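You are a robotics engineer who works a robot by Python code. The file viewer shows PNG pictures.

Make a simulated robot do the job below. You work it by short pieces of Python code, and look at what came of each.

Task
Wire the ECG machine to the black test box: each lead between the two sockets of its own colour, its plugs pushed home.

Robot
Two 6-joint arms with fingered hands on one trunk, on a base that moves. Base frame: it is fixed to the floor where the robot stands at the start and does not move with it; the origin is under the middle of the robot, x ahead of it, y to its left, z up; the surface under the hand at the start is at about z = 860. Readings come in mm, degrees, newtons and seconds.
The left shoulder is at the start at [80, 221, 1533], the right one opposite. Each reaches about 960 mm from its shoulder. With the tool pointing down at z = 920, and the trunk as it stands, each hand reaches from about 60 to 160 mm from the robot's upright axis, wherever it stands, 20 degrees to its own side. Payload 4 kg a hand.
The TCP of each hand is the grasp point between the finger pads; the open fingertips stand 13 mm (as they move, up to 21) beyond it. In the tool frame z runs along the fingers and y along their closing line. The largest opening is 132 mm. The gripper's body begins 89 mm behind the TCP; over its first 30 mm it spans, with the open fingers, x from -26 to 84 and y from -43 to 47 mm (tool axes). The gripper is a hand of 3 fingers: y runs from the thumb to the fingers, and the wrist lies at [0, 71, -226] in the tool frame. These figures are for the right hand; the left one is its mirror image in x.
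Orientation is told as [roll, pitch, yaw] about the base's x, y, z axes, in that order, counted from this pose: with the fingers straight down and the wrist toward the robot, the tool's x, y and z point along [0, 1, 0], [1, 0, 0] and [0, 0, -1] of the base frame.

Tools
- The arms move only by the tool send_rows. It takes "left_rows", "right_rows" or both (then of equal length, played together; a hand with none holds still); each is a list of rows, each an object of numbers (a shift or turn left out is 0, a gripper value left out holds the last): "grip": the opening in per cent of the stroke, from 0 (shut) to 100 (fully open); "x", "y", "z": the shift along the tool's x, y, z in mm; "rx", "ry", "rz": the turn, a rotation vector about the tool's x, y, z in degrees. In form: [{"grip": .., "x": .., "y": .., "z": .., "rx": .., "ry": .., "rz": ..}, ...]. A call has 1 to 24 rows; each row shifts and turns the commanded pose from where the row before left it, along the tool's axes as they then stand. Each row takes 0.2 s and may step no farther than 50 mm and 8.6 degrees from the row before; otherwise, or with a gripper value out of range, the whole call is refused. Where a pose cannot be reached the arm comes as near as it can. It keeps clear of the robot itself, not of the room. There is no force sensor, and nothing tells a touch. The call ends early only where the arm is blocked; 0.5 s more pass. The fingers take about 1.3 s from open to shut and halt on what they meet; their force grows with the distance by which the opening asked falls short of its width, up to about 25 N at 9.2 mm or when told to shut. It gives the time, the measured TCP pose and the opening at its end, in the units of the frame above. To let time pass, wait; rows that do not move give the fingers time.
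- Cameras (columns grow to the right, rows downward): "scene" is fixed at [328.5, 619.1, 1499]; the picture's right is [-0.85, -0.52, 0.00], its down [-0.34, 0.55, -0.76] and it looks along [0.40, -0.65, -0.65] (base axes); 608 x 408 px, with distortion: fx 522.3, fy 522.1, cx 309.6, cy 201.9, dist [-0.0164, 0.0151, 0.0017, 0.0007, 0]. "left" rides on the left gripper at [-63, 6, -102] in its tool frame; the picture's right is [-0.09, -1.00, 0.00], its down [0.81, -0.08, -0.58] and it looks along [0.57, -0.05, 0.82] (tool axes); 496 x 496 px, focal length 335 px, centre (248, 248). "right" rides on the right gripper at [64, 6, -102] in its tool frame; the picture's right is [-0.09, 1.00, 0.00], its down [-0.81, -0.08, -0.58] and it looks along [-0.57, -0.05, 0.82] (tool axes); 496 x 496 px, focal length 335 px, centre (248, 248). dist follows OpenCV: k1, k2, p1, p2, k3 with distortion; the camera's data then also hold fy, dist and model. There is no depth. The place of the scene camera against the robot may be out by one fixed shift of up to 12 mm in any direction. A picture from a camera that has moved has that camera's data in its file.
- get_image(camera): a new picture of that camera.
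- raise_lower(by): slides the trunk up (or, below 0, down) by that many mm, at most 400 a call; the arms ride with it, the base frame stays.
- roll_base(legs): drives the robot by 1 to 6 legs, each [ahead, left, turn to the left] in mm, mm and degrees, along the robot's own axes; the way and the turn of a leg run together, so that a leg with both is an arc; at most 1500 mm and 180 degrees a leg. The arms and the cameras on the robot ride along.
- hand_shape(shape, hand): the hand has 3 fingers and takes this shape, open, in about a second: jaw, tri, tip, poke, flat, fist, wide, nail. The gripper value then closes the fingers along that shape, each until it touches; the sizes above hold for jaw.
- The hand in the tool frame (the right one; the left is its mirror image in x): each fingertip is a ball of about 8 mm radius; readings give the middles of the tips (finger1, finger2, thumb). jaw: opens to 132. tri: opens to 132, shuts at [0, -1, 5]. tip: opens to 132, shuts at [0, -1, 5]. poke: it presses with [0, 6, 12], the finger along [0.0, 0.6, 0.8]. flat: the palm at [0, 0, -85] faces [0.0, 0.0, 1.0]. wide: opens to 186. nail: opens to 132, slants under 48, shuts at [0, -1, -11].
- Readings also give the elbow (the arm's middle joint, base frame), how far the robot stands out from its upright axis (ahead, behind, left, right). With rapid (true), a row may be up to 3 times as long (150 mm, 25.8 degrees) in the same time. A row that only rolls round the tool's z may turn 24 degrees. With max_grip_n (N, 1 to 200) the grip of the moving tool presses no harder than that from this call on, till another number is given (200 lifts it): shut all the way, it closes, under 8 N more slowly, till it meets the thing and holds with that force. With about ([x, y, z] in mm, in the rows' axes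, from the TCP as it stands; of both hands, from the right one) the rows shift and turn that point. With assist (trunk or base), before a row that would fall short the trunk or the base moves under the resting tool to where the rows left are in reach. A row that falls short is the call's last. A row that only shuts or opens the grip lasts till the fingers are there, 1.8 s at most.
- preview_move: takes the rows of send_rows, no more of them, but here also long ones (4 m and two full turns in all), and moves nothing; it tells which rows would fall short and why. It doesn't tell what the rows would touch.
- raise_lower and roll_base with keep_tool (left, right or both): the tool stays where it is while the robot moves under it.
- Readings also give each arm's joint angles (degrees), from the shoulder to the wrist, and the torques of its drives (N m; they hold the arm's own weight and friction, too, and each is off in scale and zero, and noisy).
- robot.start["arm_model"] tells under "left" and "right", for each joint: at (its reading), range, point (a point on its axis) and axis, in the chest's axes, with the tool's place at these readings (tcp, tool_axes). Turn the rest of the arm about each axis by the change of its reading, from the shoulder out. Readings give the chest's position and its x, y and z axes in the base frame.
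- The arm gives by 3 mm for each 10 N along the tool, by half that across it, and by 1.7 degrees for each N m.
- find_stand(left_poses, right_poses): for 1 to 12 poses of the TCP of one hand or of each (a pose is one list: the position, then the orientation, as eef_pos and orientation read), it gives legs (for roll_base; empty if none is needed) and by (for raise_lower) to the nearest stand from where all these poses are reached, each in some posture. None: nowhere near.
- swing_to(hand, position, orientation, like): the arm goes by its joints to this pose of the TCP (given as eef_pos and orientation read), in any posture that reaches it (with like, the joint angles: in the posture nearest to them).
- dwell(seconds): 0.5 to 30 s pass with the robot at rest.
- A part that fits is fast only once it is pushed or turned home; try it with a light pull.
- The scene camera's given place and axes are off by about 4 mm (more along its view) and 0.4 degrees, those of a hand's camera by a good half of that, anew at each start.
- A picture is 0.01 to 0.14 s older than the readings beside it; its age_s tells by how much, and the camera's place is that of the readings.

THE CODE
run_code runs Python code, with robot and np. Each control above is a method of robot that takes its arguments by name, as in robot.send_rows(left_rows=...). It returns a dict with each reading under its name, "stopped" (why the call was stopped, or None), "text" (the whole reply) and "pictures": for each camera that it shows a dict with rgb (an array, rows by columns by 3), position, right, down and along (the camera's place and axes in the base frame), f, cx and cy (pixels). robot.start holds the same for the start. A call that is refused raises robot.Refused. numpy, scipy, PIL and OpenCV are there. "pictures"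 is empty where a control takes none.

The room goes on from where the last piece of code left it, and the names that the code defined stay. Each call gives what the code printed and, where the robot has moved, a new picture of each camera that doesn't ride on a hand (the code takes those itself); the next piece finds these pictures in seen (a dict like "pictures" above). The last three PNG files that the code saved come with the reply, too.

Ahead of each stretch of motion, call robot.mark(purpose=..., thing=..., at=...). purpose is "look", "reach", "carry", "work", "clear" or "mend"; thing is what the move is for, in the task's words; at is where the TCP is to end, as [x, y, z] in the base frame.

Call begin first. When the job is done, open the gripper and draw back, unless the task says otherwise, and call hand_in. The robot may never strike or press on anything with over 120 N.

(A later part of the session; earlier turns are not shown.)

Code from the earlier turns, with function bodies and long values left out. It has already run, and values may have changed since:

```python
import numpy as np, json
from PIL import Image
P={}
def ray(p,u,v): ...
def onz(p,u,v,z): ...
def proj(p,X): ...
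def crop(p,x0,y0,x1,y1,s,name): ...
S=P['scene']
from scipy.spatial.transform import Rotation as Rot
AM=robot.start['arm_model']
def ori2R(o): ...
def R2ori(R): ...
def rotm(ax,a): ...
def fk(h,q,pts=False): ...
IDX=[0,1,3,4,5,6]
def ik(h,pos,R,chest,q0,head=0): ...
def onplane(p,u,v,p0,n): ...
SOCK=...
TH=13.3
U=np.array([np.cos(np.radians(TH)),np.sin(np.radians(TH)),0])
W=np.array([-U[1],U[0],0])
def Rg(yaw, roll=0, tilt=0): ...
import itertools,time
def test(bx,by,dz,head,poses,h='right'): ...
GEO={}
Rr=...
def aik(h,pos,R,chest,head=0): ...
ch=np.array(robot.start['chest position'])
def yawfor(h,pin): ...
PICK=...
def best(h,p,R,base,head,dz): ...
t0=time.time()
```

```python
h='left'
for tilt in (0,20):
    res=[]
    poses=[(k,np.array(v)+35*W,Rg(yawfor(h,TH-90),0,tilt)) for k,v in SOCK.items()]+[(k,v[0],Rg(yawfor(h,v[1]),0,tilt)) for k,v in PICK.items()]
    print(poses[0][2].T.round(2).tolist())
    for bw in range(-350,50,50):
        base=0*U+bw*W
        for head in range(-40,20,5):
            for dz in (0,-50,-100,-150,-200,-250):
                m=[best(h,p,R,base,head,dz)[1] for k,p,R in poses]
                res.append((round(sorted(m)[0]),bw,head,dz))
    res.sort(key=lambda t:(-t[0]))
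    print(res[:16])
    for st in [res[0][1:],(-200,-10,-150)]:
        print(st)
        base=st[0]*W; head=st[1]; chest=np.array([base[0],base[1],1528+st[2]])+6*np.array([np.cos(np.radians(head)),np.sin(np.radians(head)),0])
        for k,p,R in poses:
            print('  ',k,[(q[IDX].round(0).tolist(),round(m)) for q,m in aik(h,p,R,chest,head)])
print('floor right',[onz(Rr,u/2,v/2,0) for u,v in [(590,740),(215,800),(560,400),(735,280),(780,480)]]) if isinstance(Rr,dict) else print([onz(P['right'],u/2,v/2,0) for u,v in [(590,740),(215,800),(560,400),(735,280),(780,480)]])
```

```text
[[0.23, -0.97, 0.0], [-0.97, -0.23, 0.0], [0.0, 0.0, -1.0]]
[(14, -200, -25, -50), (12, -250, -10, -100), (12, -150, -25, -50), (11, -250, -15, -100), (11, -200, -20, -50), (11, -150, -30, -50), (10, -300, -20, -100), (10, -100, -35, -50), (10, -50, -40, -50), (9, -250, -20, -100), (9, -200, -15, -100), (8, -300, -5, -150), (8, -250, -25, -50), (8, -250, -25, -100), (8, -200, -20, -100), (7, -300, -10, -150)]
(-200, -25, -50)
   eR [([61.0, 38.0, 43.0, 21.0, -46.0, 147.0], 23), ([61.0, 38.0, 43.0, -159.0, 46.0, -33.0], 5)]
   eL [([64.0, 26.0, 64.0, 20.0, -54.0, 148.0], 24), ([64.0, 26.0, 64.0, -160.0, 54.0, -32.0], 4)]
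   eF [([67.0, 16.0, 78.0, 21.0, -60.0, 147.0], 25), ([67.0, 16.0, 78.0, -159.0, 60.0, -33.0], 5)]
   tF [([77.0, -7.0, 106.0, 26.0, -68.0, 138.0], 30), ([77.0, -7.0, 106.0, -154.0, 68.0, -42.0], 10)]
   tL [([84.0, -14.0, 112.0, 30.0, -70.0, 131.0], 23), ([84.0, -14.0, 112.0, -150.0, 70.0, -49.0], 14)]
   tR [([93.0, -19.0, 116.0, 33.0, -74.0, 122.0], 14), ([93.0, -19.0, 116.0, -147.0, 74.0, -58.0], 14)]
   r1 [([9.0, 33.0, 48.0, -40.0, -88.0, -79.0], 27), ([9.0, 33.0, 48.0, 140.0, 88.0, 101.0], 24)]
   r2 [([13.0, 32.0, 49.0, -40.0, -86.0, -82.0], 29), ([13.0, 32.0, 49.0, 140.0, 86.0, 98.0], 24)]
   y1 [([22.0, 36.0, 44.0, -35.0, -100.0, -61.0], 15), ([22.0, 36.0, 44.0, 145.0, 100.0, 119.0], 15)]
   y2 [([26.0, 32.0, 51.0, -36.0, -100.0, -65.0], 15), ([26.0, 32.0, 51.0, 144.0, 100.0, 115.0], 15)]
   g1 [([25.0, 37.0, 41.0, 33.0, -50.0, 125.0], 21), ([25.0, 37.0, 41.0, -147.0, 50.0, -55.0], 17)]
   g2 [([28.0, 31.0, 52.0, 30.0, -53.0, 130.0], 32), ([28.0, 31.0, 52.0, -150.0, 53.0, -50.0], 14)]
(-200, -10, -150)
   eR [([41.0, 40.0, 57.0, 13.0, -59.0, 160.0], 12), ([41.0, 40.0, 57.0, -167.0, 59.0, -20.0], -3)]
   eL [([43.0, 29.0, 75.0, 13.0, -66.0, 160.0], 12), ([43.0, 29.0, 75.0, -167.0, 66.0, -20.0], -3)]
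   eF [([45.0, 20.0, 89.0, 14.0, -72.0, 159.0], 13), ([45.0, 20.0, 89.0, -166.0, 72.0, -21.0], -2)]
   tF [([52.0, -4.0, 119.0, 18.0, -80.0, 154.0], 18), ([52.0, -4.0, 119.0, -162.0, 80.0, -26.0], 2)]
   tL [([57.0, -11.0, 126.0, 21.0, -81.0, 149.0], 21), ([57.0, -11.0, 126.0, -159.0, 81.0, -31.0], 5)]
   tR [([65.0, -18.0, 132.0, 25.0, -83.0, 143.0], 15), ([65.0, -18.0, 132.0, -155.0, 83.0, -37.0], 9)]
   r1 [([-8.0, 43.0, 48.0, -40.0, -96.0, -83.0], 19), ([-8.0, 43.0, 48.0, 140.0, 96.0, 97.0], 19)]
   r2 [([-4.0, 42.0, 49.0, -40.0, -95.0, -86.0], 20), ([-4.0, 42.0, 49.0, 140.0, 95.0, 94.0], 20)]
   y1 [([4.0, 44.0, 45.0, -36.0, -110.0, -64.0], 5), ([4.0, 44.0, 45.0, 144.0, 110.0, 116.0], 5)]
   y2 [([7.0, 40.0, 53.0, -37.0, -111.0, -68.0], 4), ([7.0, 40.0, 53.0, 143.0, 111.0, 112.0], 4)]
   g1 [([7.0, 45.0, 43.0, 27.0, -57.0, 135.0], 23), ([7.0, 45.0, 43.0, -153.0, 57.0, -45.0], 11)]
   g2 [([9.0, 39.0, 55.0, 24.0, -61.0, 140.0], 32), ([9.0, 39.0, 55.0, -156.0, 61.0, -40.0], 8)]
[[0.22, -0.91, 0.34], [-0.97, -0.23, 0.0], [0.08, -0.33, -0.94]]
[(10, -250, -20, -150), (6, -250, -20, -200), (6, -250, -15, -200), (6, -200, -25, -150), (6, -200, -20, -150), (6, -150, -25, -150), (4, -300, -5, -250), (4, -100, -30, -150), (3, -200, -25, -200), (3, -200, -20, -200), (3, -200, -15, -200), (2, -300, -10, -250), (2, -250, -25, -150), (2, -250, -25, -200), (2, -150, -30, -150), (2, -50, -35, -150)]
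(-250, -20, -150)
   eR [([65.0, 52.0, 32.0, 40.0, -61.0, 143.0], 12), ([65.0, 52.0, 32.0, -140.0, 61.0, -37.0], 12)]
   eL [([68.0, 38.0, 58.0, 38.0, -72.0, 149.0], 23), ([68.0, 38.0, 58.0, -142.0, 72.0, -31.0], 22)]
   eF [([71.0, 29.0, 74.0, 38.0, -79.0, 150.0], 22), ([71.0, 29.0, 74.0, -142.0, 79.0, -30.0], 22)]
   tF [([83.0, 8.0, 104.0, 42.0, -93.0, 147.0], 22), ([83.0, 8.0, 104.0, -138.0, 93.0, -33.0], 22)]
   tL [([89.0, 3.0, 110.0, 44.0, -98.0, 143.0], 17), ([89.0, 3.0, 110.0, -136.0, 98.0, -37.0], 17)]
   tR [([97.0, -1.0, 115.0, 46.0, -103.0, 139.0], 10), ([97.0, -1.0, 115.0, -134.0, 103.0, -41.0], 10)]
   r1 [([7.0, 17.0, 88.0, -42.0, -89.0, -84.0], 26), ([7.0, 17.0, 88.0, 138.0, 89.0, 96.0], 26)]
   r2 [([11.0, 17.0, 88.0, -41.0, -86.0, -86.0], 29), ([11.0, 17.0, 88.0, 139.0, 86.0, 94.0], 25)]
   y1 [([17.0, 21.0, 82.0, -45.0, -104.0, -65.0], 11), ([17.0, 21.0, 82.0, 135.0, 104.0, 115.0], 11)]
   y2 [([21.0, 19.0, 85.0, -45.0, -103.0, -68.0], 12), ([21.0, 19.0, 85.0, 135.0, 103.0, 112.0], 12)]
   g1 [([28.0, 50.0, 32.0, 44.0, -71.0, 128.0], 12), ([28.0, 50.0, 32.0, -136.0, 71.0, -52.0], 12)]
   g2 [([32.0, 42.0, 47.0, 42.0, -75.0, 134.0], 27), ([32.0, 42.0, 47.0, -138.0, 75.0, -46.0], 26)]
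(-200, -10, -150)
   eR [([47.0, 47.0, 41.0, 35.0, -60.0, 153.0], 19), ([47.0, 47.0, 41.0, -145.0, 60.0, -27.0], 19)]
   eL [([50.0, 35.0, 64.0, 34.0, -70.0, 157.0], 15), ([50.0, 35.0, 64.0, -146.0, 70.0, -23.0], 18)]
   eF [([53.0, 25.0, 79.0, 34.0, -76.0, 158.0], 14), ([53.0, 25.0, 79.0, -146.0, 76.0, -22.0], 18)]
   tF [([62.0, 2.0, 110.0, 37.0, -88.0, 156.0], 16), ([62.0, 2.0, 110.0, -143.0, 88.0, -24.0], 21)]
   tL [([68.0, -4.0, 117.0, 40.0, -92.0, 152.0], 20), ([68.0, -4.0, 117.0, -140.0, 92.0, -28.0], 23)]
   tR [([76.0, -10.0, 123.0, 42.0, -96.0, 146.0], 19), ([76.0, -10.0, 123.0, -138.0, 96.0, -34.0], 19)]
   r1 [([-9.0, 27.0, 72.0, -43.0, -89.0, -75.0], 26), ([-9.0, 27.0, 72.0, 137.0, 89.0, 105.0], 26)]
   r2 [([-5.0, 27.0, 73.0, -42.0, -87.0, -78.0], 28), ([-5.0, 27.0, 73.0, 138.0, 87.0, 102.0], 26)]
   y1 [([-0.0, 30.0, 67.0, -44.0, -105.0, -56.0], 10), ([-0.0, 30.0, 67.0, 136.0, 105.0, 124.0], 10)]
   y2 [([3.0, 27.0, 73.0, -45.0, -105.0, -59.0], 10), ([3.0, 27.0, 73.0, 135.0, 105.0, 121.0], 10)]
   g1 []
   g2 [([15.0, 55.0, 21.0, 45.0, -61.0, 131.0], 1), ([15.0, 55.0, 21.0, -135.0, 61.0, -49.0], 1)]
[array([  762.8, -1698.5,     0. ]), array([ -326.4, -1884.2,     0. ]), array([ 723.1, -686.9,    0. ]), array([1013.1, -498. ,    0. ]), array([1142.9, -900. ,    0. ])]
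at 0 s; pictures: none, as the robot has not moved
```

```python
h='left'
def chest_of(base,head,dz): return np.array([base[0],base[1],1528+dz])+6*np.array([np.cos(np.radians(head)),np.sin(np.radians(head)),0])
def best1(h,p,R,base,head,dz):
    s=aik(h,p,R,chest_of(base,head,dz),head)
    s=[t for t in s if t[0][5]<0]
    return s[0] if s else (None,-99)
for bu in (-20,0):
  for bw in (-300,-250,-200):
    for head in (-10,-15,-20,-25):
        out=[]
        for tilt in (0,10,20):
            poses=[(k,np.array(v)+35*W,Rg(yawfor(h,TH-90),0,tilt)) for k,v in SOCK.items()]+[(k,v[0],Rg(yawfor(h,v[1]),0,tilt)) for k,v in PICK.items()]
            out.append(max((round(min(best1(h,p,R,bu*U+bw*W,head,dz)[1] for k,p,R in poses)),dz) for dz in range(0,-300,-25)))
        print(bu,bw,head,out)
poses=[(k,np.array(v)+35*W,Rg(yawfor(h,TH-90))) for k,v in SOCK.items()]+[(k,v[0],Rg(yawfor(h,v[1]))) for k,v in PICK.items()]
try:
    r=robot.find_stand(left_poses=[list(map(float,p))+list(map(float,R2ori(R))) for k,p,R in poses]); print(r['text'])
except Exception as e: print(e)
```

```text
-20 -300 -10 [(6, -175), (3, -225), (-99, 0)]
-20 -300 -15 [(8, -150), (5, -200), (0, -275)]
-20 -300 -20 [(7, -150), (5, -200), (-2, -275)]
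-20 -300 -25 [(7, -150), (4, -200), (-3, -275)]
-20 -250 -10 [(10, -125), (4, -200), (1, -275)]
-20 -250 -15 [(10, -125), (9, -150), (5, -225)]
-20 -250 -20 [(12, -100), (8, -150), (7, -200)]
-20 -250 -25 [(11, -100), (8, -125), (5, -175)]
-20 -200 -10 [(7, -150), (1, -200), (-99, 0)]
-20 -200 -15 [(9, -125), (4, -175), (0, -250)]
-20 -200 -20 [(11, -100), (6, -150), (5, -200)]
-20 -200 -25 [(13, -75), (9, -125), (7, -175)]
0 -300 -10 [(10, -125), (7, -175), (4, -225)]
0 -300 -15 [(9, -125), (7, -150), (3, -225)]
0 -300 -20 [(10, -100), (9, -150), (2, -225)]
0 -300 -25 [(4, -100), (2, -150), (0, -200)]
0 -250 -10 [(12, -100), (8, -150), (4, -225)]
0 -250 -15 [(14, -75), (10, -125), (8, -175)]
0 -250 -20 [(13, -75), (12, -100), (10, -150)]
0 -250 -25 [(8, -50), (5, -100), (2, -150)]
0 -200 -10 [(7, -125), (3, -175), (1, -225)]
0 -200 -15 [(9, -75), (8, -125), (3, -200)]
0 -200 -20 [(12, -75), (10, -100), (6, -150)]
0 -200 -25 [(14, -50), (9, -75), (6, -125)]
legs: [[75.0, -150.0, 0.0], [0.0, 0.0, -30.0]]
by: -100.0
at 0 s; pictures: scene
```

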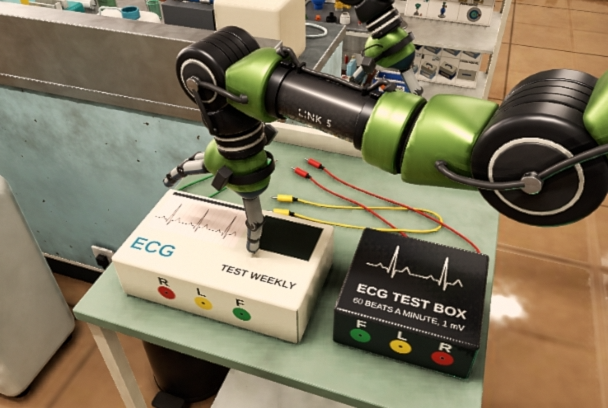

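```python
from scipy.spatial.transform import Slerp
ST={'r':robot.start}
def upd(r): ST['r']=r; return r
def cur(h='left'):
    r=ST['r']; return np.array(r[h+'_eef_pos'],float), ori2R(r[h+'_orientation'])
def rows_from(poses,p,R,grips=None):
    rows=[]
    for i,(pn,Rn) in enumerate(poses):
        d=R.T@(pn-p); rv=np.degrees(Rot.from_matrix(R.T@Rn).as_rotvec())
        row=dict(x=float(d[0]),y=float(d[1]),z=float(d[2]),rx=float(rv[0]),ry=float(rv[1]),rz=float(rv[2]))
        if grips is not None and grips[i] is not None: row['grip']=float(grips[i])
        rows.append(row); p,R=pn,Rn
    return rows
def ease(n):
    t=np.arange(1,n+1)/n
    return 0.5*t+0.5*(t*t*(3-2*t)) if n>2 else t
def line(p0,R0_,p1,R1,step=35,dstep=6.5,n=None):
    ang=np.degrees(Rot.from_matrix(R0_.T@R1).magnitude())
    if n is None: n=max(1,int(np.ceil(max(np.linalg.norm(p1-p0)/step,ang/dstep))))
    rv=Rot.from_matrix(R0_.T@R1).as_rotvec()
    return [(p0+(p1-p0)*s,R0_@Rot.from_rotvec(rv*s).as_matrix()) for s in ease(n)]
def show(r,h='left'):
    print('t',r['t'],'stopped',r['stopped'],'pos',r[h+'_eef_pos'],'ori',r[h+'_orientation'],'gap',r[h+'_finger_gap'],'q',r[h+'_joint angles'],'chest',r['chest position'])
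    print('   tips',r[h+'_fingertips'],'tq',r[h+'_joint torques'])
def pic(c='left',name=None,s=2):
    r=robot.get_image(camera=c); p=r['pictures'][c]
    if 'left_eef_pos' in r: p['tcp']=np.array(r['left_eef_pos'],float); p['R']=ori2R(r['left_orientation'])
    if name:
        im=Image.fromarray(p['rgb']); im.resize((im.width*s,im.height*s),Image.LANCZOS).save(name)
    return p
def chk(poses,h='left'):
    r=ST['r']; c=np.array(r['chest position'])-[0,0,4]; hd=r['robot x, y, heading'][2]
    for p,R in poses:
        s=[t for t in aik(h,p,R,c,hd) if t[0][5]<0]
        print(p,(s[0][0][IDX].round(0),round(s[0][1])) if s else None)
p,R=cur()
path=line(p,R,np.array([650,385,1110.]),Rg(-80))
chk(path)
rows=rows_from(path,p,R,[None]*(len(path)-6)+[25]*6)
print(robot.preview_move(left_rows=rows)['text'])
```

```text
[ 724.9  228.  1006.9] (array([   1.,   37.,   56.,   -2., -106.,   -4.]), 9)
[ 720.   238.2 1013.6] (array([   2.,   38.,   57.,   -5., -108.,  -11.]), 7)
[ 714.2  250.4 1021.6] (array([   2.,   38.,   58.,   -8., -111.,  -18.]), 4)
[ 707.6  264.2 1030.7] (array([   3.,   38.,   59.,  -12., -113.,  -27.]), 2)
[ 700.5  279.1 1040.5] (array([   4.,   38.,   61.,  -17., -114.,  -36.]), 1)
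[ 693.1  294.7 1050.7] (array([   5.,   38.,   62.,  -22., -115.,  -47.]), 0)
[ 685.5  310.6 1061.1] (array([   6.,   39.,   63.,  -26., -114.,  -57.]), 1)
[ 678.1  326.2 1071.3] (array([   7.,   38.,   65.,  -31., -114.,  -67.]), 1)
[ 671.   341.1 1081.1] (array([   7.,   38.,   67.,  -34., -112.,  -76.]), 3)
[ 664.4  354.9 1090.2] (array([   8.,   38.,   69.,  -37., -111.,  -85.]), 4)
[ 658.6  367.1 1098.2] (array([   9.,   37.,   71.,  -40., -109.,  -92.]), 6)
[ 653.7  377.3 1104.9] (array([   9.,   37.,   72.,  -41., -107.,  -98.]), 8)
[ 650.  385. 1110.] (array([   9.,   37.,   74.,  -42., -106., -103.]), 9)
every row is in reach
left fingertips at the last pose, as now bent (base frame): [[649.0, 311.0, 1106.0], [673.0, 315.0, 1106.0], [635.0, 460.0, 1107.0]]
at 0 s; pictures: scene
```

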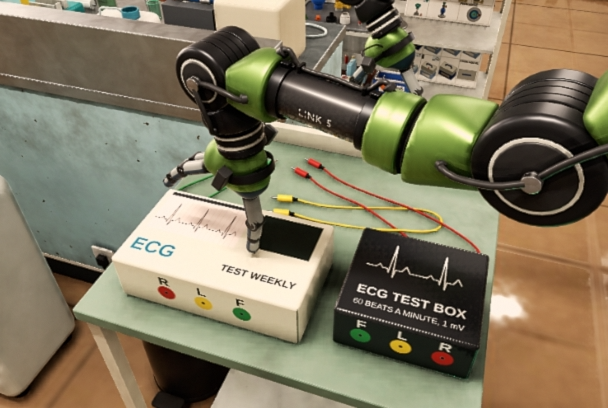

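```python
robot.mark(purpose='reach',thing='red lead',at=[650,385,1110])
r=upd(robot.hand_shape(shape='nail',hand='left')); show(r)
p,R=cur()
ss=ease(13); p1=np.array([650,385,1110.])
path=[(p+(p1-p)*s,Rg(-80*s,-28.7*(1-s*s))) for s in ss]
rows=rows_from(path,p,R,[None]*5+[24]*8)
r=upd(robot.send_rows(left_rows=rows)); show(r)
pl=pic('left','l.png'); ps=pic('scene','s.png')
```

```text
t 0.9 stopped None pos [728.7, 220.8, 1001.7] ori [0.0, -28.5, -0.1] gap 132.0 q [0.0, 36.7, 0.0, 56.6, 0.0, -104.6, 0.0] chest [6.2, -0.6, 1532.6]
   tips [[-12.0, 74.1, 4.7], [12.0, 74.1, 5.1], [0.0, -74.7, 4.8]] tq [-0.86, 24.92, -0.43, 3.72, 0.06, -0.12, -0.17]
t 4.7 stopped None pos [646.5, 384.5, 1110.5] ori [0.1, 0.2, -79.7] gap 31.5 q [9.3, 35.6, 0.0, 75.8, -42.2, -106.5, -103.3] chest [6.1, -0.1, 1532.6]
   tips [[-12.0, 23.8, -11.1], [11.9, 23.7, -10.9], [0.9, -24.9, -11.3]] tq [0.53, 24.4, -0.13, 5.01, -0.35, -0.16, -0.2]
at 5 s; pictures: scene, l.png, s.png
```

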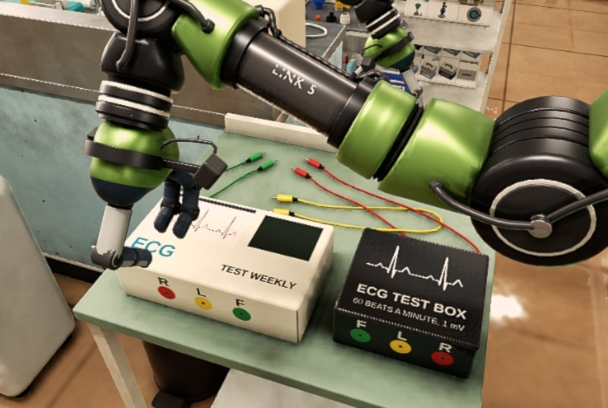

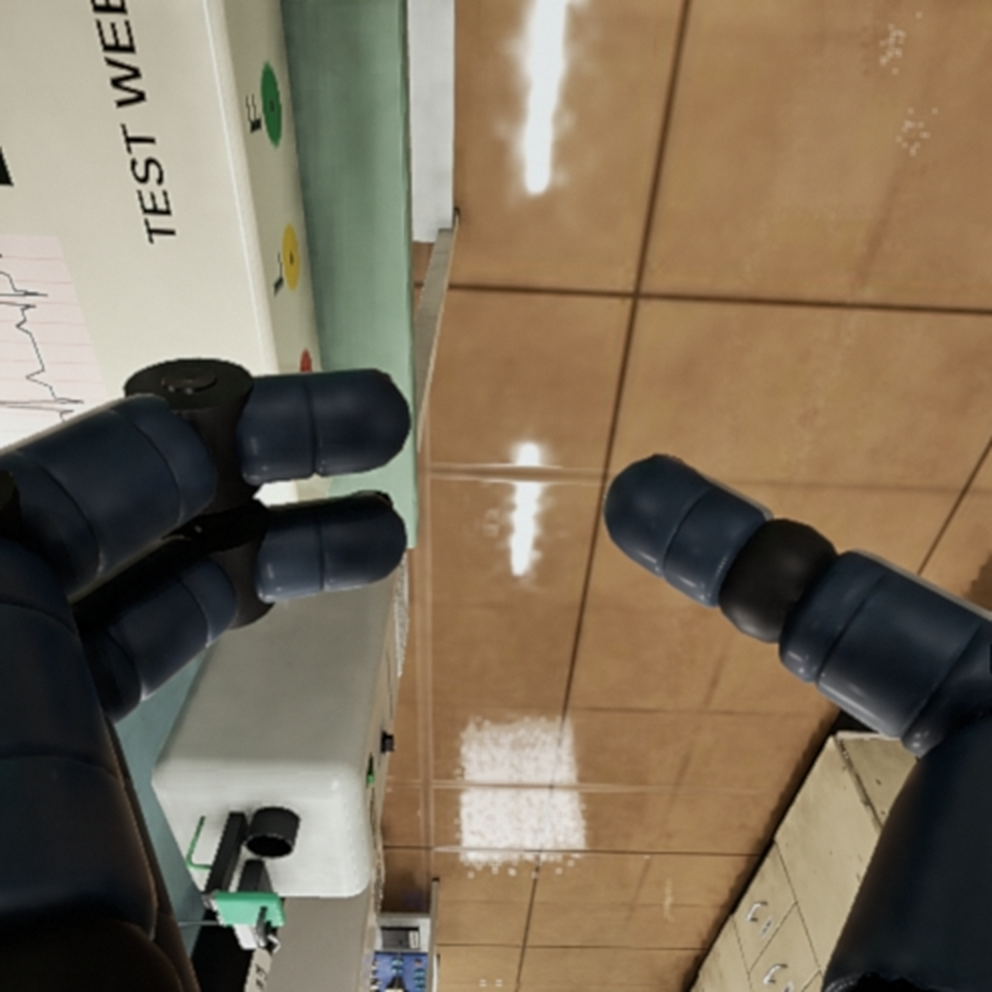

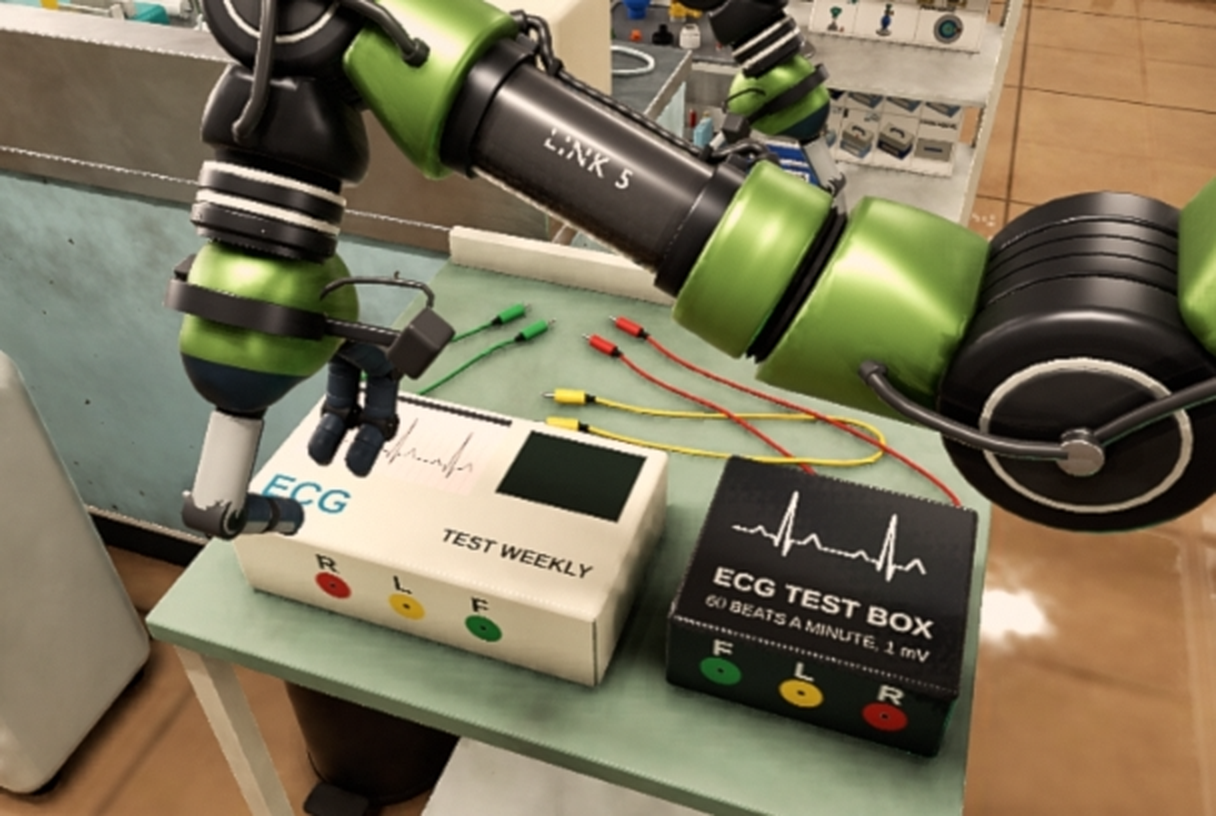

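```python
def tri(obs):
    A=np.zeros((3,3));b=np.zeros(3)
    rs=[ray(p,u,v) for p,u,v in obs]
    for o,r in rs:
        M=np.eye(3)-np.outer(r,r);A+=M;b+=M@o
    X=np.linalg.solve(A,b)
    return X,[round(float(np.linalg.norm(np.cross(X-o,r))),1) for o,r in rs]
T,RT=pl['tcp'],pl['R']; print(T,R2ori(RT))
print('cam in tool',RT.T@(pl['position']-T),np.round(RT.T@np.array([pl['right'],pl['down'],pl['along']]).T,3).T.tolist())
def ontool(p,u,v,x):
    return p['R'].T@(onplane(p,u,v,p['tcp']+p['R'][:,0]*x,p['R'][:,0])-p['tcp'])
for nm,(u,v,x) in dict(thtip=(655,505,0),thj=(778,578,0),thj2=(960,690,0),f1tip=(358,418,-12),f1j=(190,382,-22),f1j2=(0,490,-22),f2tip=(362,537,12)).items():
    print(nm,ontool(pl,u/2-.25,v/2-.25,x))
print('eF',tri([(pl,271/2,105/2),(ps,483/2,627/2)]),'eL',tri([(pl,291/2,258/2),(ps,406/2,606/2)]))
crop(ps,70,160,230,290,7,'a.png'); crop(pl,100,20,220,200,6,'b.png'); crop(ps,200,130,340,230,9,'c.png')
```

```text
Traceback (most recent call last):
  File "code12", line 9, in <module>
    T,RT=pl['tcp'],pl['R']; print(T,R2ori(RT))
         ~~^^^^^^^
KeyError: 'tcp'
at 5 s; pictures: none, as the robot has not moved
```

```python
r=robot.get_image(camera='left'); print(r.keys()); print(r['text'])
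def pic(c='left',name=None,s=2):
    r=robot.get_image(camera=c); p=r['pictures'][c]
    p['tcp'],p['R']=cur()
    if name:
        im=Image.fromarray(p['rgb']); im.resize((im.width*s,im.height*s),Image.LANCZOS).save(name)
    return p
pl=pic('left')
T,RT=pl['tcp'],pl['R']; print(T,R2ori(RT))
print('cam in tool',RT.T@(pl['position']-T),np.round(RT.T@np.array([pl['right'],pl['down'],pl['along']]).T,3).T.tolist())
def ontool(p,u,v,x):
    return p['R'].T@(onplane(p,u,v,p['tcp']+p['R'][:,0]*x,p['R'][:,0])-p['tcp'])
for nm,(u,v,x) in dict(thtip=(655,505,0),thj=(778,578,0),thj2=(960,690,0),f1tip=(358,418,-12),f1j=(190,382,-22),f1j2=(0,490,-22),f2tip=(362,537,12)).items():
    print(nm,ontool(pl,u/2-.25,v/2-.25,x))
print('eF',tri([(pl,271/2,105/2),(ps,483/2,627/2)]),'eL',tri([(pl,291/2,258/2),(ps,406/2,606/2)]))
crop(ps,70,160,230,290,7,'a.png'); crop(pl,100,20,220,200,6,'b.png'); crop(ps,200,130,340,230,9,'c.png')
```

```text
dict_keys(['stopped', 'text', 'taken', 'pictures'])
taken
[ 646.5  384.5 1110.5] [  0.1   0.2 -79.7]
cam in tool [ -63.7    3.4 -102.6] [[-0.09, -0.996, -0.0], [0.815, -0.073, -0.575], [0.573, -0.052, 0.818]]
thtip [  0.  -29.3 -10.7]
thj [  0.  -44.8 -27.4]
thj2 [ -0.  -61.7 -46.9]
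f1tip [-12.   20.3 -10.3]
f1j [-22.   40.  -22.1]
f1j2 [-22.   48.7 -48.2]
f2tip [ 12.   20.4 -10. ]
eF (array([629.2, 299.9, 936.3]), [0.9, 0.9]) eL (array([682.6, 312.7, 936.4]), [2.3, 2.3])
at 5 s; pictures: a.png, b.png, c.png
```

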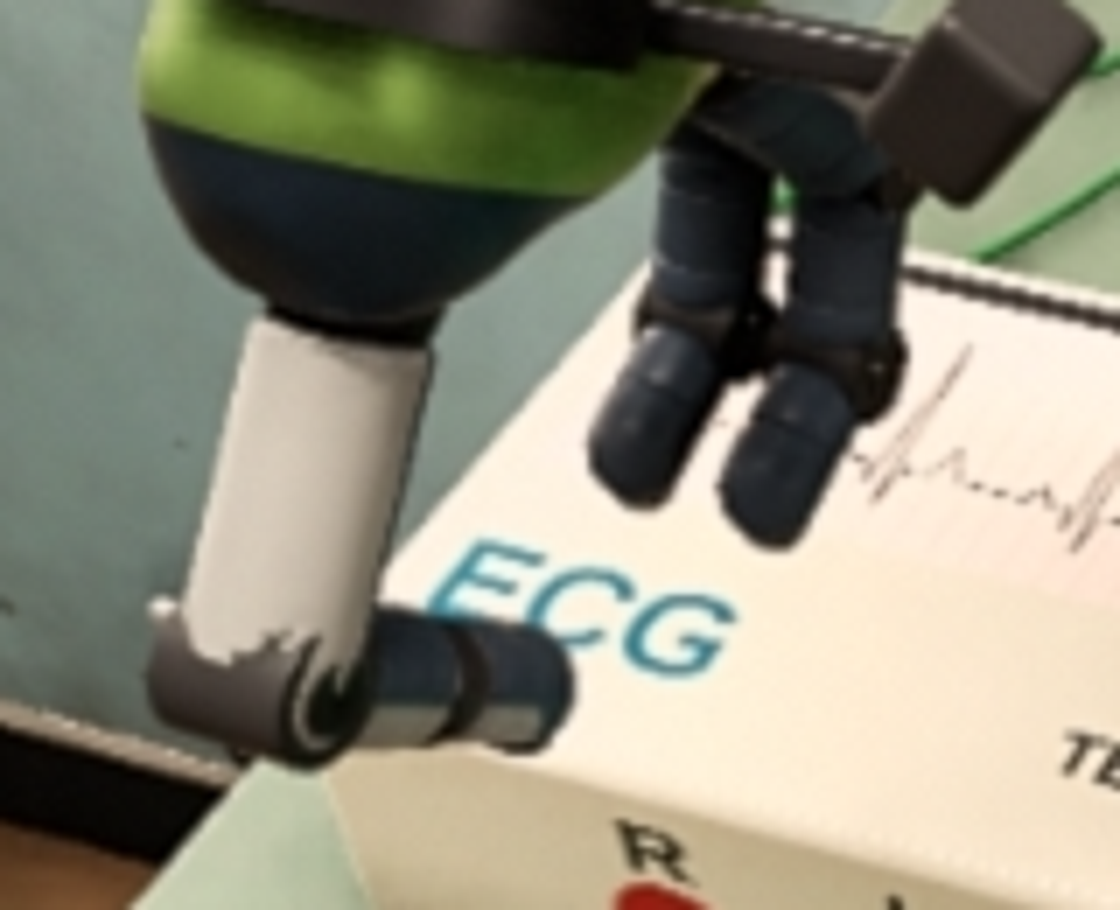

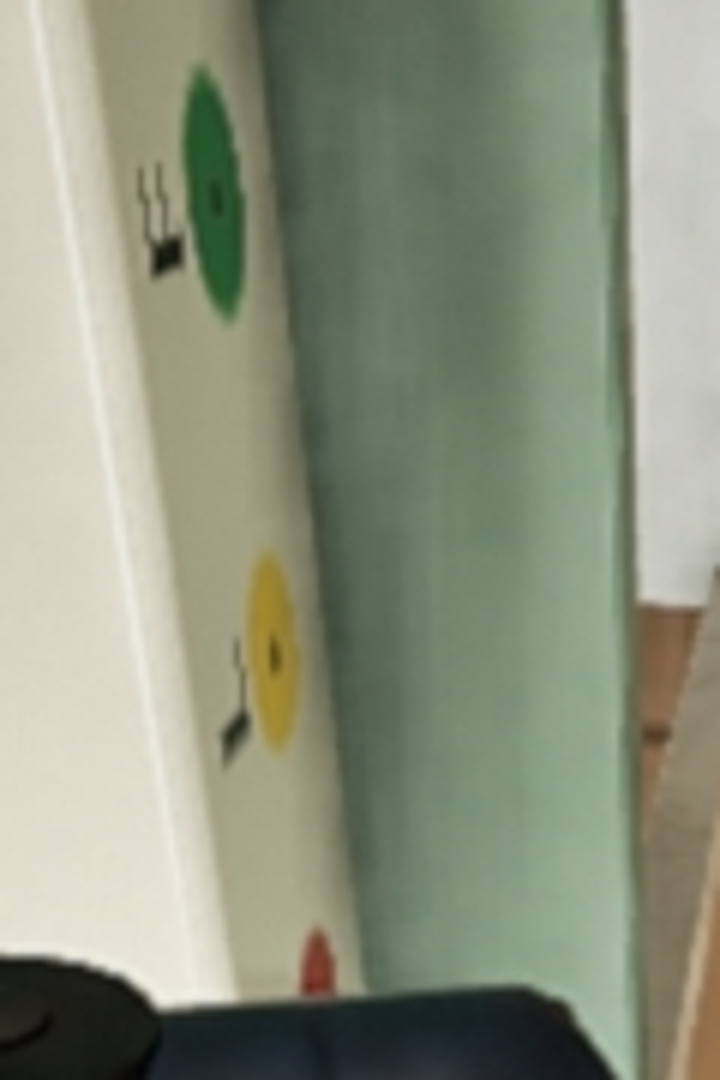

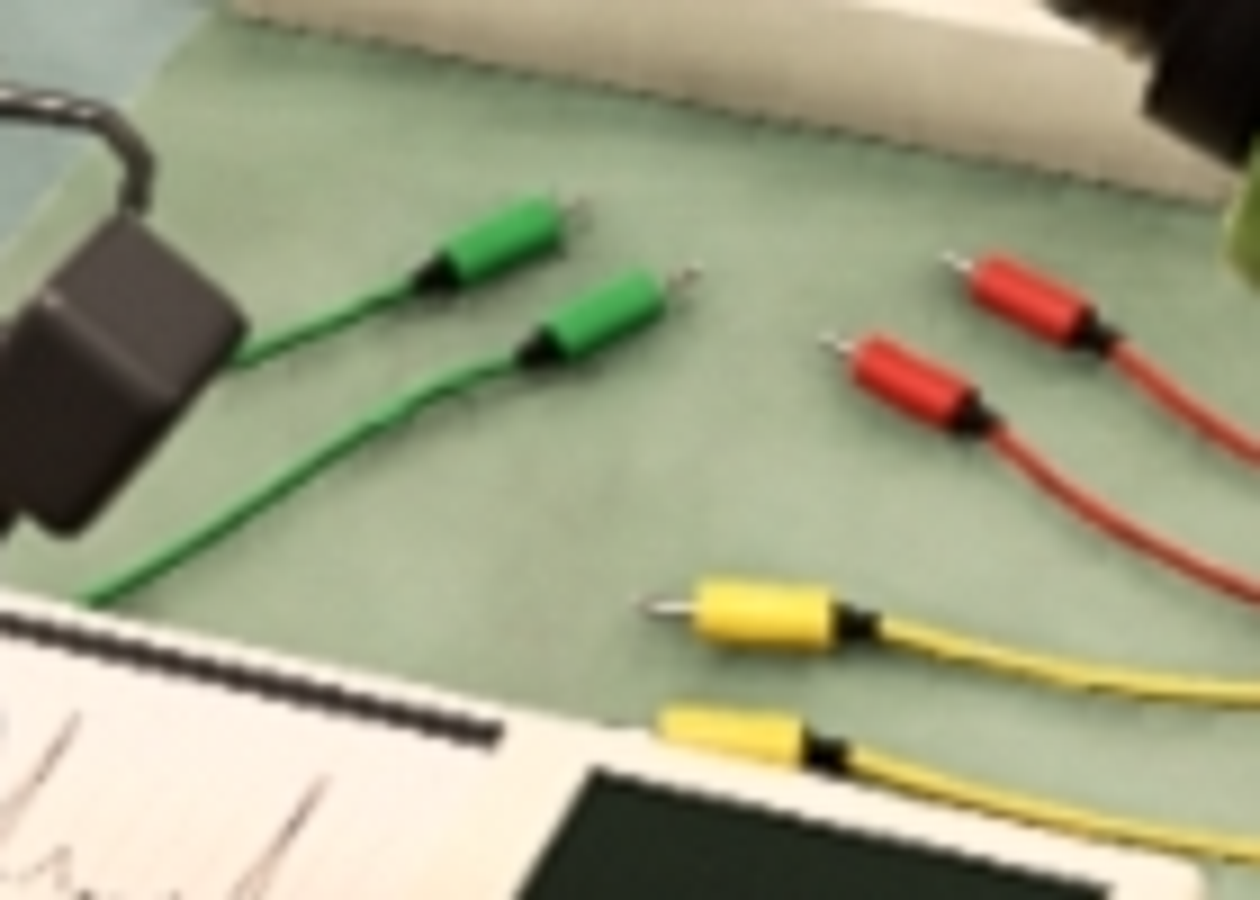

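```python
r=upd(robot.dwell(seconds=0.5)); show(r); print(r['robot x, y, heading'],r['chest axes'],r['right_eef_pos'])
pl2=pic('left'); T,RT=cur()
print('cam in tool',RT.T@(pl2['position']-T), pl['position'],pl2['position'])
L0=P['left']
Image.fromarray(L0['rgb']).resize((1488,1488),Image.BICUBIC).save('a.png')
crop(pl2,0,0,250,300,5,'b.png'); crop(ps,100,185,350,350,6,'c.png')
```

```text
t 5.2 stopped None pos [646.5, 384.5, 1110.6] ori [0.1, 0.2, -79.7] gap 31.5 q [9.3, 35.6, 0.0, 75.8, -42.2, -106.5, -103.3] chest [6.2, -0.1, 1532.6]
   tips [[-12.0, 23.8, -11.1], [11.9, 23.7, -10.9], [0.9, -24.9, -11.3]] tq [-0.01, 25.04, -0.52, 4.76, -0.25, -0.21, -0.08]
[0.6, -1.9, -0.1] [[1.0, 0.0, -0.0038], [0.0, 1.0, -0.0004], [0.0038, 0.0004, 1.0]] [655.8, -190.8, 985.0]
cam in tool [ -63.6    3.4 -102.6] [ 584.3  369.4 1213. ] [ 584.4  369.4 1213.1]
at 5 s; pictures: scene, a.png, b.png, c.png
```

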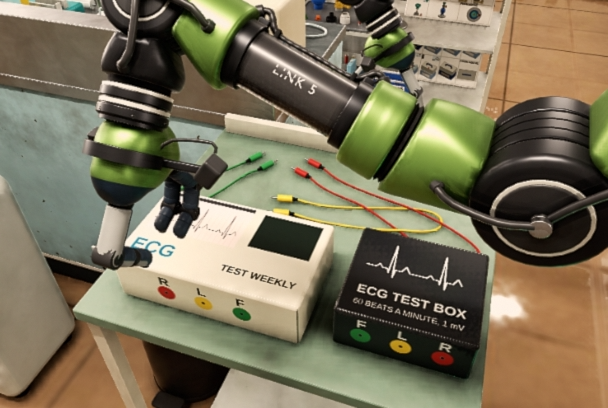

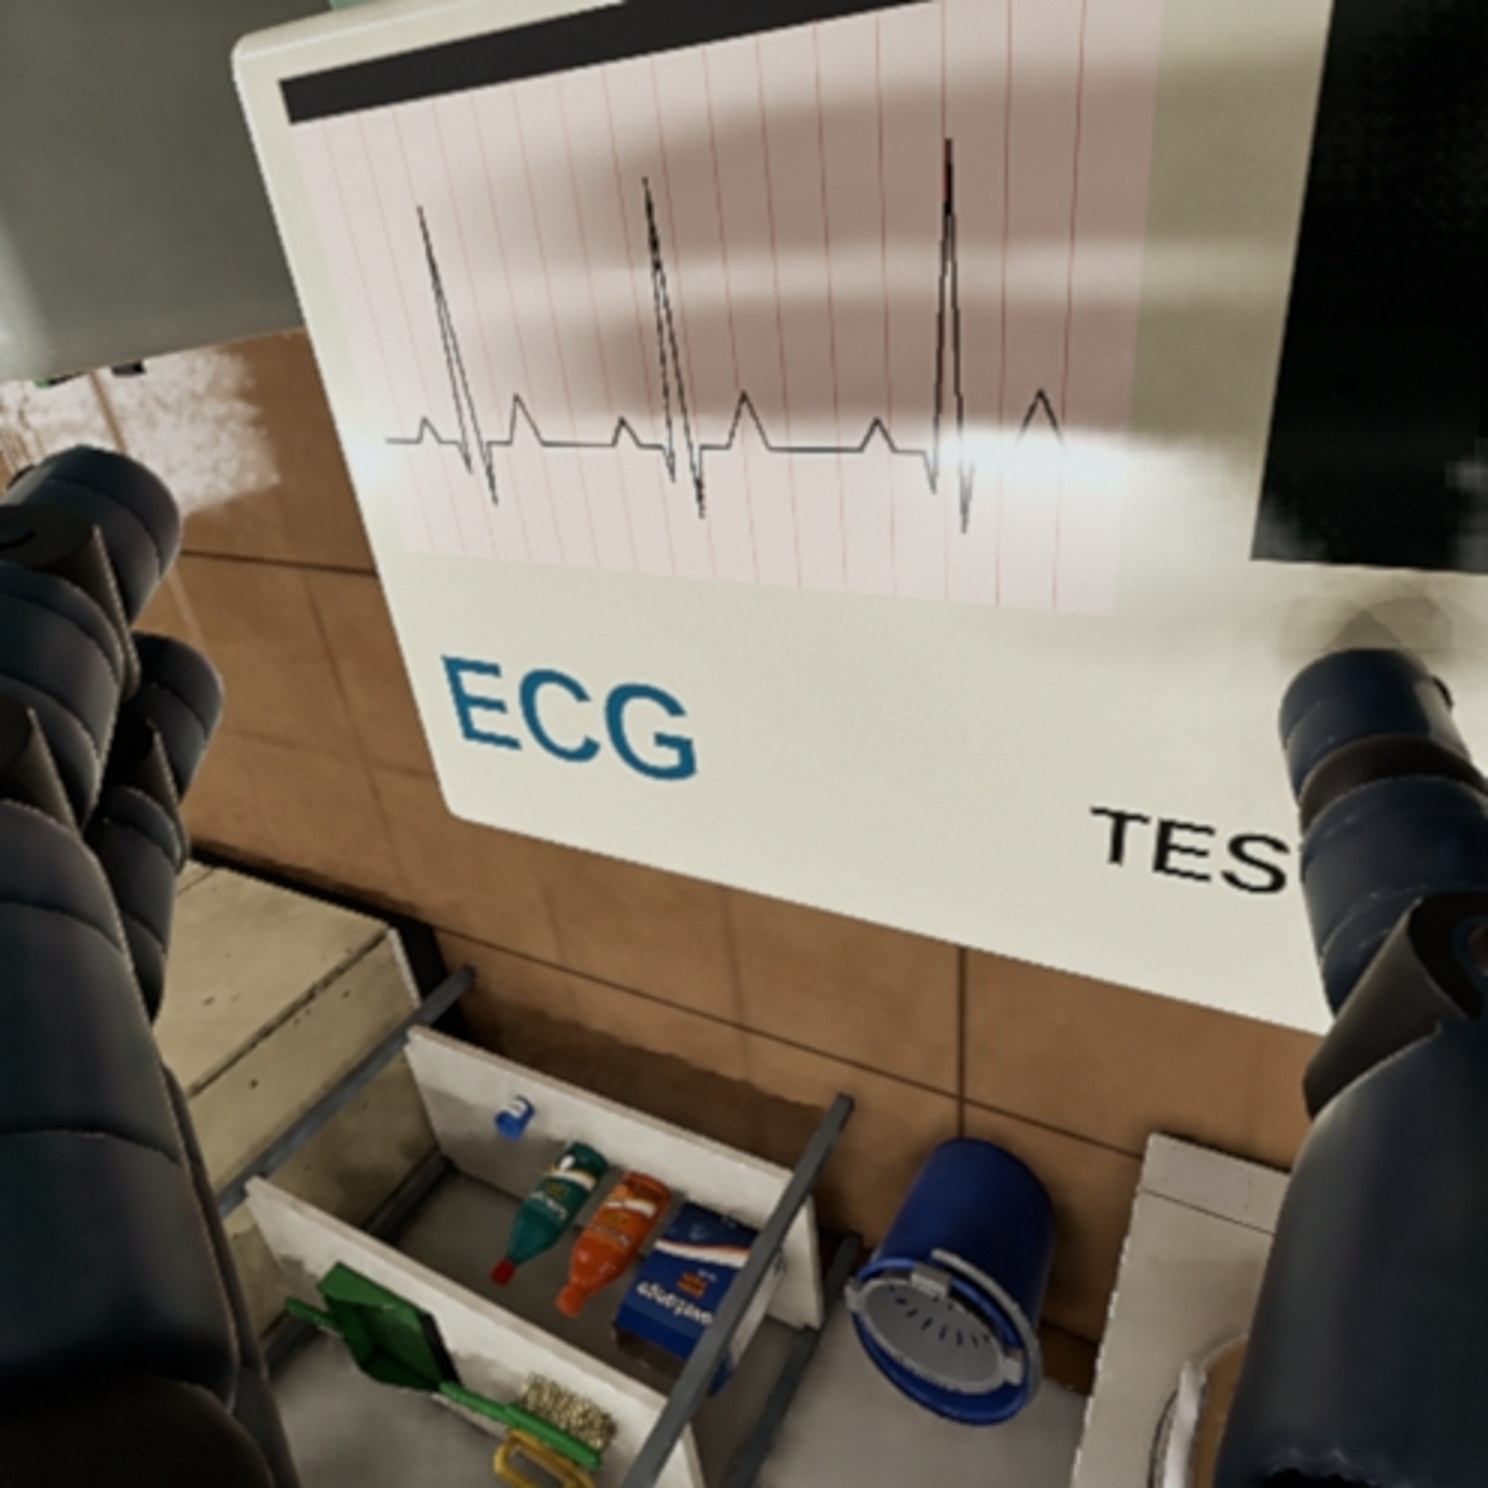

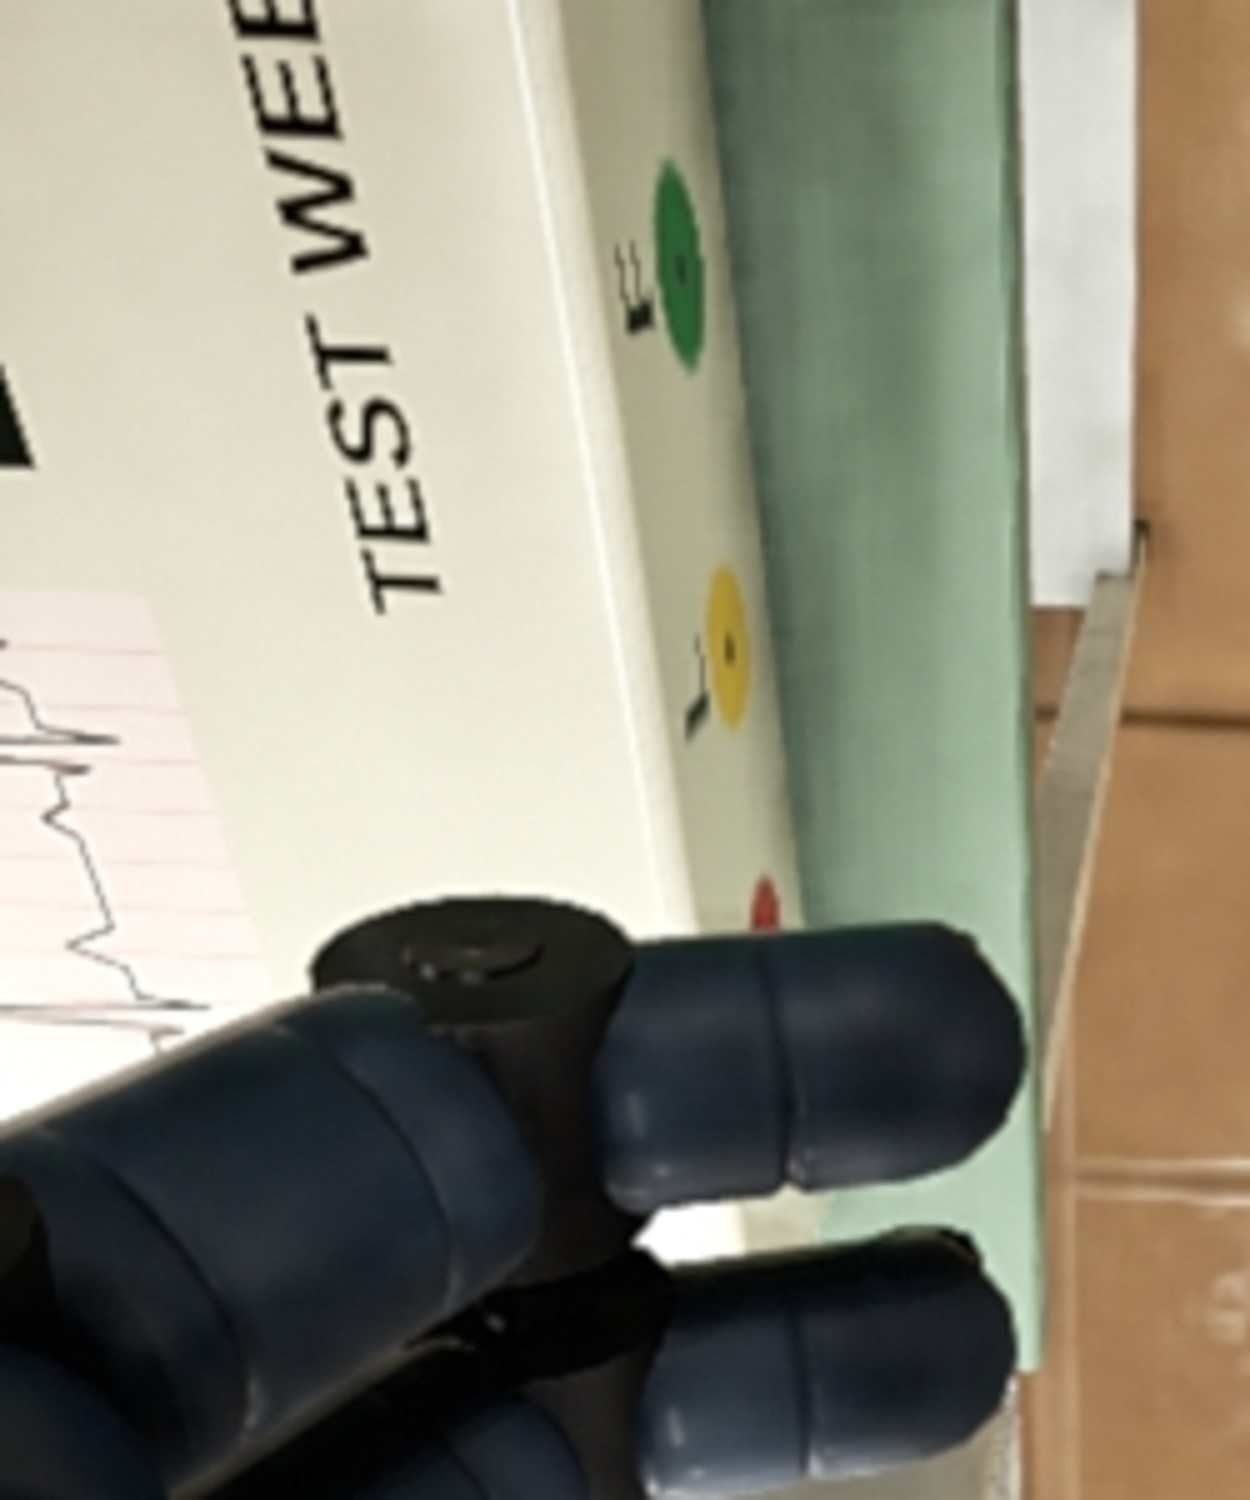

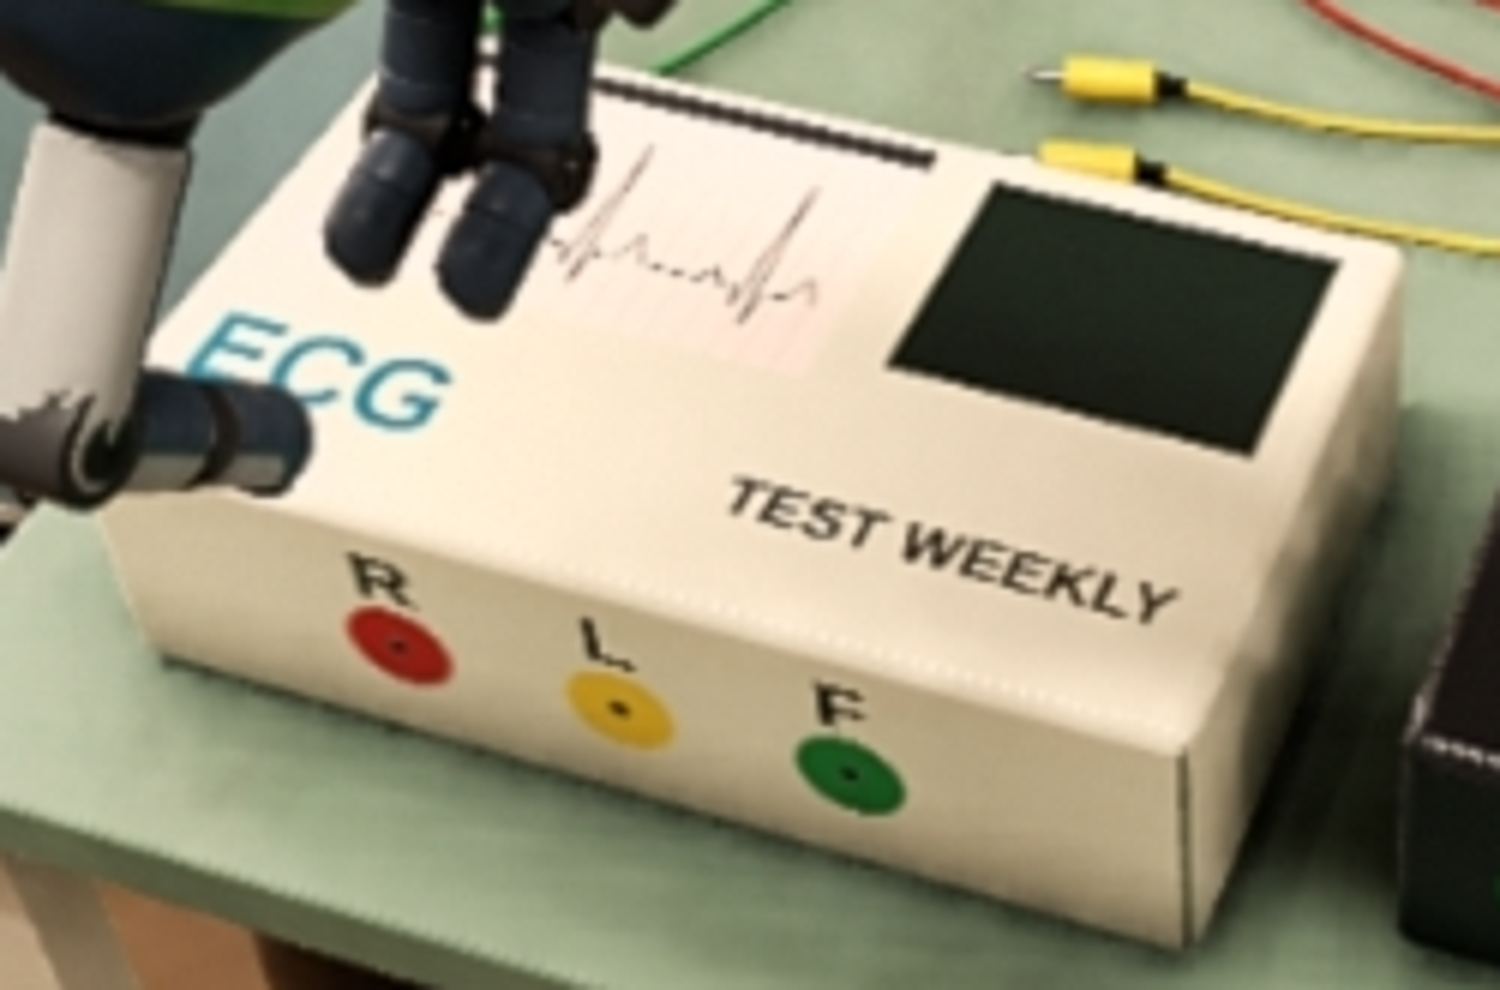

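```python
def px(u,v,s,x0=0,y0=0): return (x0+(u+.5)/s-.5,y0+(v+.5)/s-.5)
pts=dict(T=((1091,808),(378,612),(735,480)),scr=((1252,560),(35,468),(888,366)),sp3=((964,532),(118,740),(742,322)),sp2=((702,517),(207,1006),(572,278)))
for k,(a,b,c) in pts.items():
    X,e=tri([(L0,*px(*a,3)),(pl2,*px(*b,5))])
    print(k,X,e,'scene at that z',onz(ps,*px(*c,6,100,185),X[2]),'px',proj(ps,X)[0],px(*c,6,100,185))
T,RT=cur()
for t in ST['r']['left_fingertips']: print(proj(ps,T+RT@np.array(t))[0], proj(pl2,T+RT@np.array(t))[0])
print(px(365,243,6,100,185),px(480,277,6,100,185),px(272,448,6,100,185))
```

```text
T [688.2 259.5 943. ] [0.4, 0.4] scene at that z [702.3 249.9 943. ] px [225.7 272.8] (222.08333333333331, 264.5833333333333)
scr [679.8 210.9 943.1] [0.2, 0.2] scene at that z [693.9 200.2 943.1] px [250.9 253.7] (247.58333333333334, 245.58333333333334)
sp3 [720.4 218.4 943. ] [0.4, 0.4] scene at that z [734.7 206.8 943. ] px [225.9 246.5] (223.25, 238.25)
sp2 [767.3 228.8 943.5] [0.6, 0.6] scene at that z [781.6 217.4 943.5] px [197.1 238.8] (194.91666666666669, 230.91666666666666)
[184.8 237.3] [167. 209.]
[164.9 231.7] [170.7 268.9]
[146.6 266.5] [314.2 254.4]
(160.41666666666666, 225.08333333333334) (179.58333333333331, 230.75) (144.91666666666666, 259.25)
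at 5 s; pictures: none, as the robot has not moved
```

```python
robot.mark(purpose='reach',thing='red lead',at=[790,-70,1010])
r=upd(robot.hand_shape(shape='jaw',hand='left')); show(r)
# one arc leg to base (56,-238), heading -18
th=np.radians(-18); 
Vm=np.array([[np.sin(th),-(1-np.cos(th))],[1-np.cos(th),np.sin(th)]])/th
leg=np.linalg.solve(Vm,[50,-238]); print(leg)
r=upd(robot.roll_base(legs=[[float(leg[0]),float(leg[1]),-18]])); show(r); print(r['robot x, y, heading'],r['stands out'],r['right_eef_pos'])
pA=pic('left','l.png'); pr=pic('right','r.png'); ps=pic('scene','s.png')
```

```text
t 6.1 stopped None pos [646.6, 384.6, 1110.7] ori [0.1, 0.2, -79.7] gap 128.6 q [9.3, 35.7, 0.0, 75.8, -42.2, -106.5, -103.3] chest [6.1, -0.1, 1532.6]
   tips [[-11.7, 71.7, 6.5], [12.3, 71.0, 5.4], [0.1, -73.2, 3.6]] tq [0.06, 24.05, -0.58, 4.33, -0.28, -0.15, 0.01]
[  87.  -228.2]
t 8.7 stopped None pos [783.8, -65.0, 1110.3] ori [0.0, 0.1, -97.6] gap 131.6 q [9.3, 35.6, 0.0, 75.9, -42.2, -106.6, -103.3] chest [55.4, -236.1, 1533.3]
   tips [[-12.1, 73.9, 5.1], [12.0, 74.5, 5.2], [0.0, -75.1, 4.0]] tq [0.24, 23.76, 0.58, 4.64, -0.3, 0.01, -0.06]
[47.1, -232.5, -18.2] [783.0, 290.0, 473.0, 294.0] [616.1, -615.9, 985.7]
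at 9 s; pictures: scene, l.png, r.png, s.png
```

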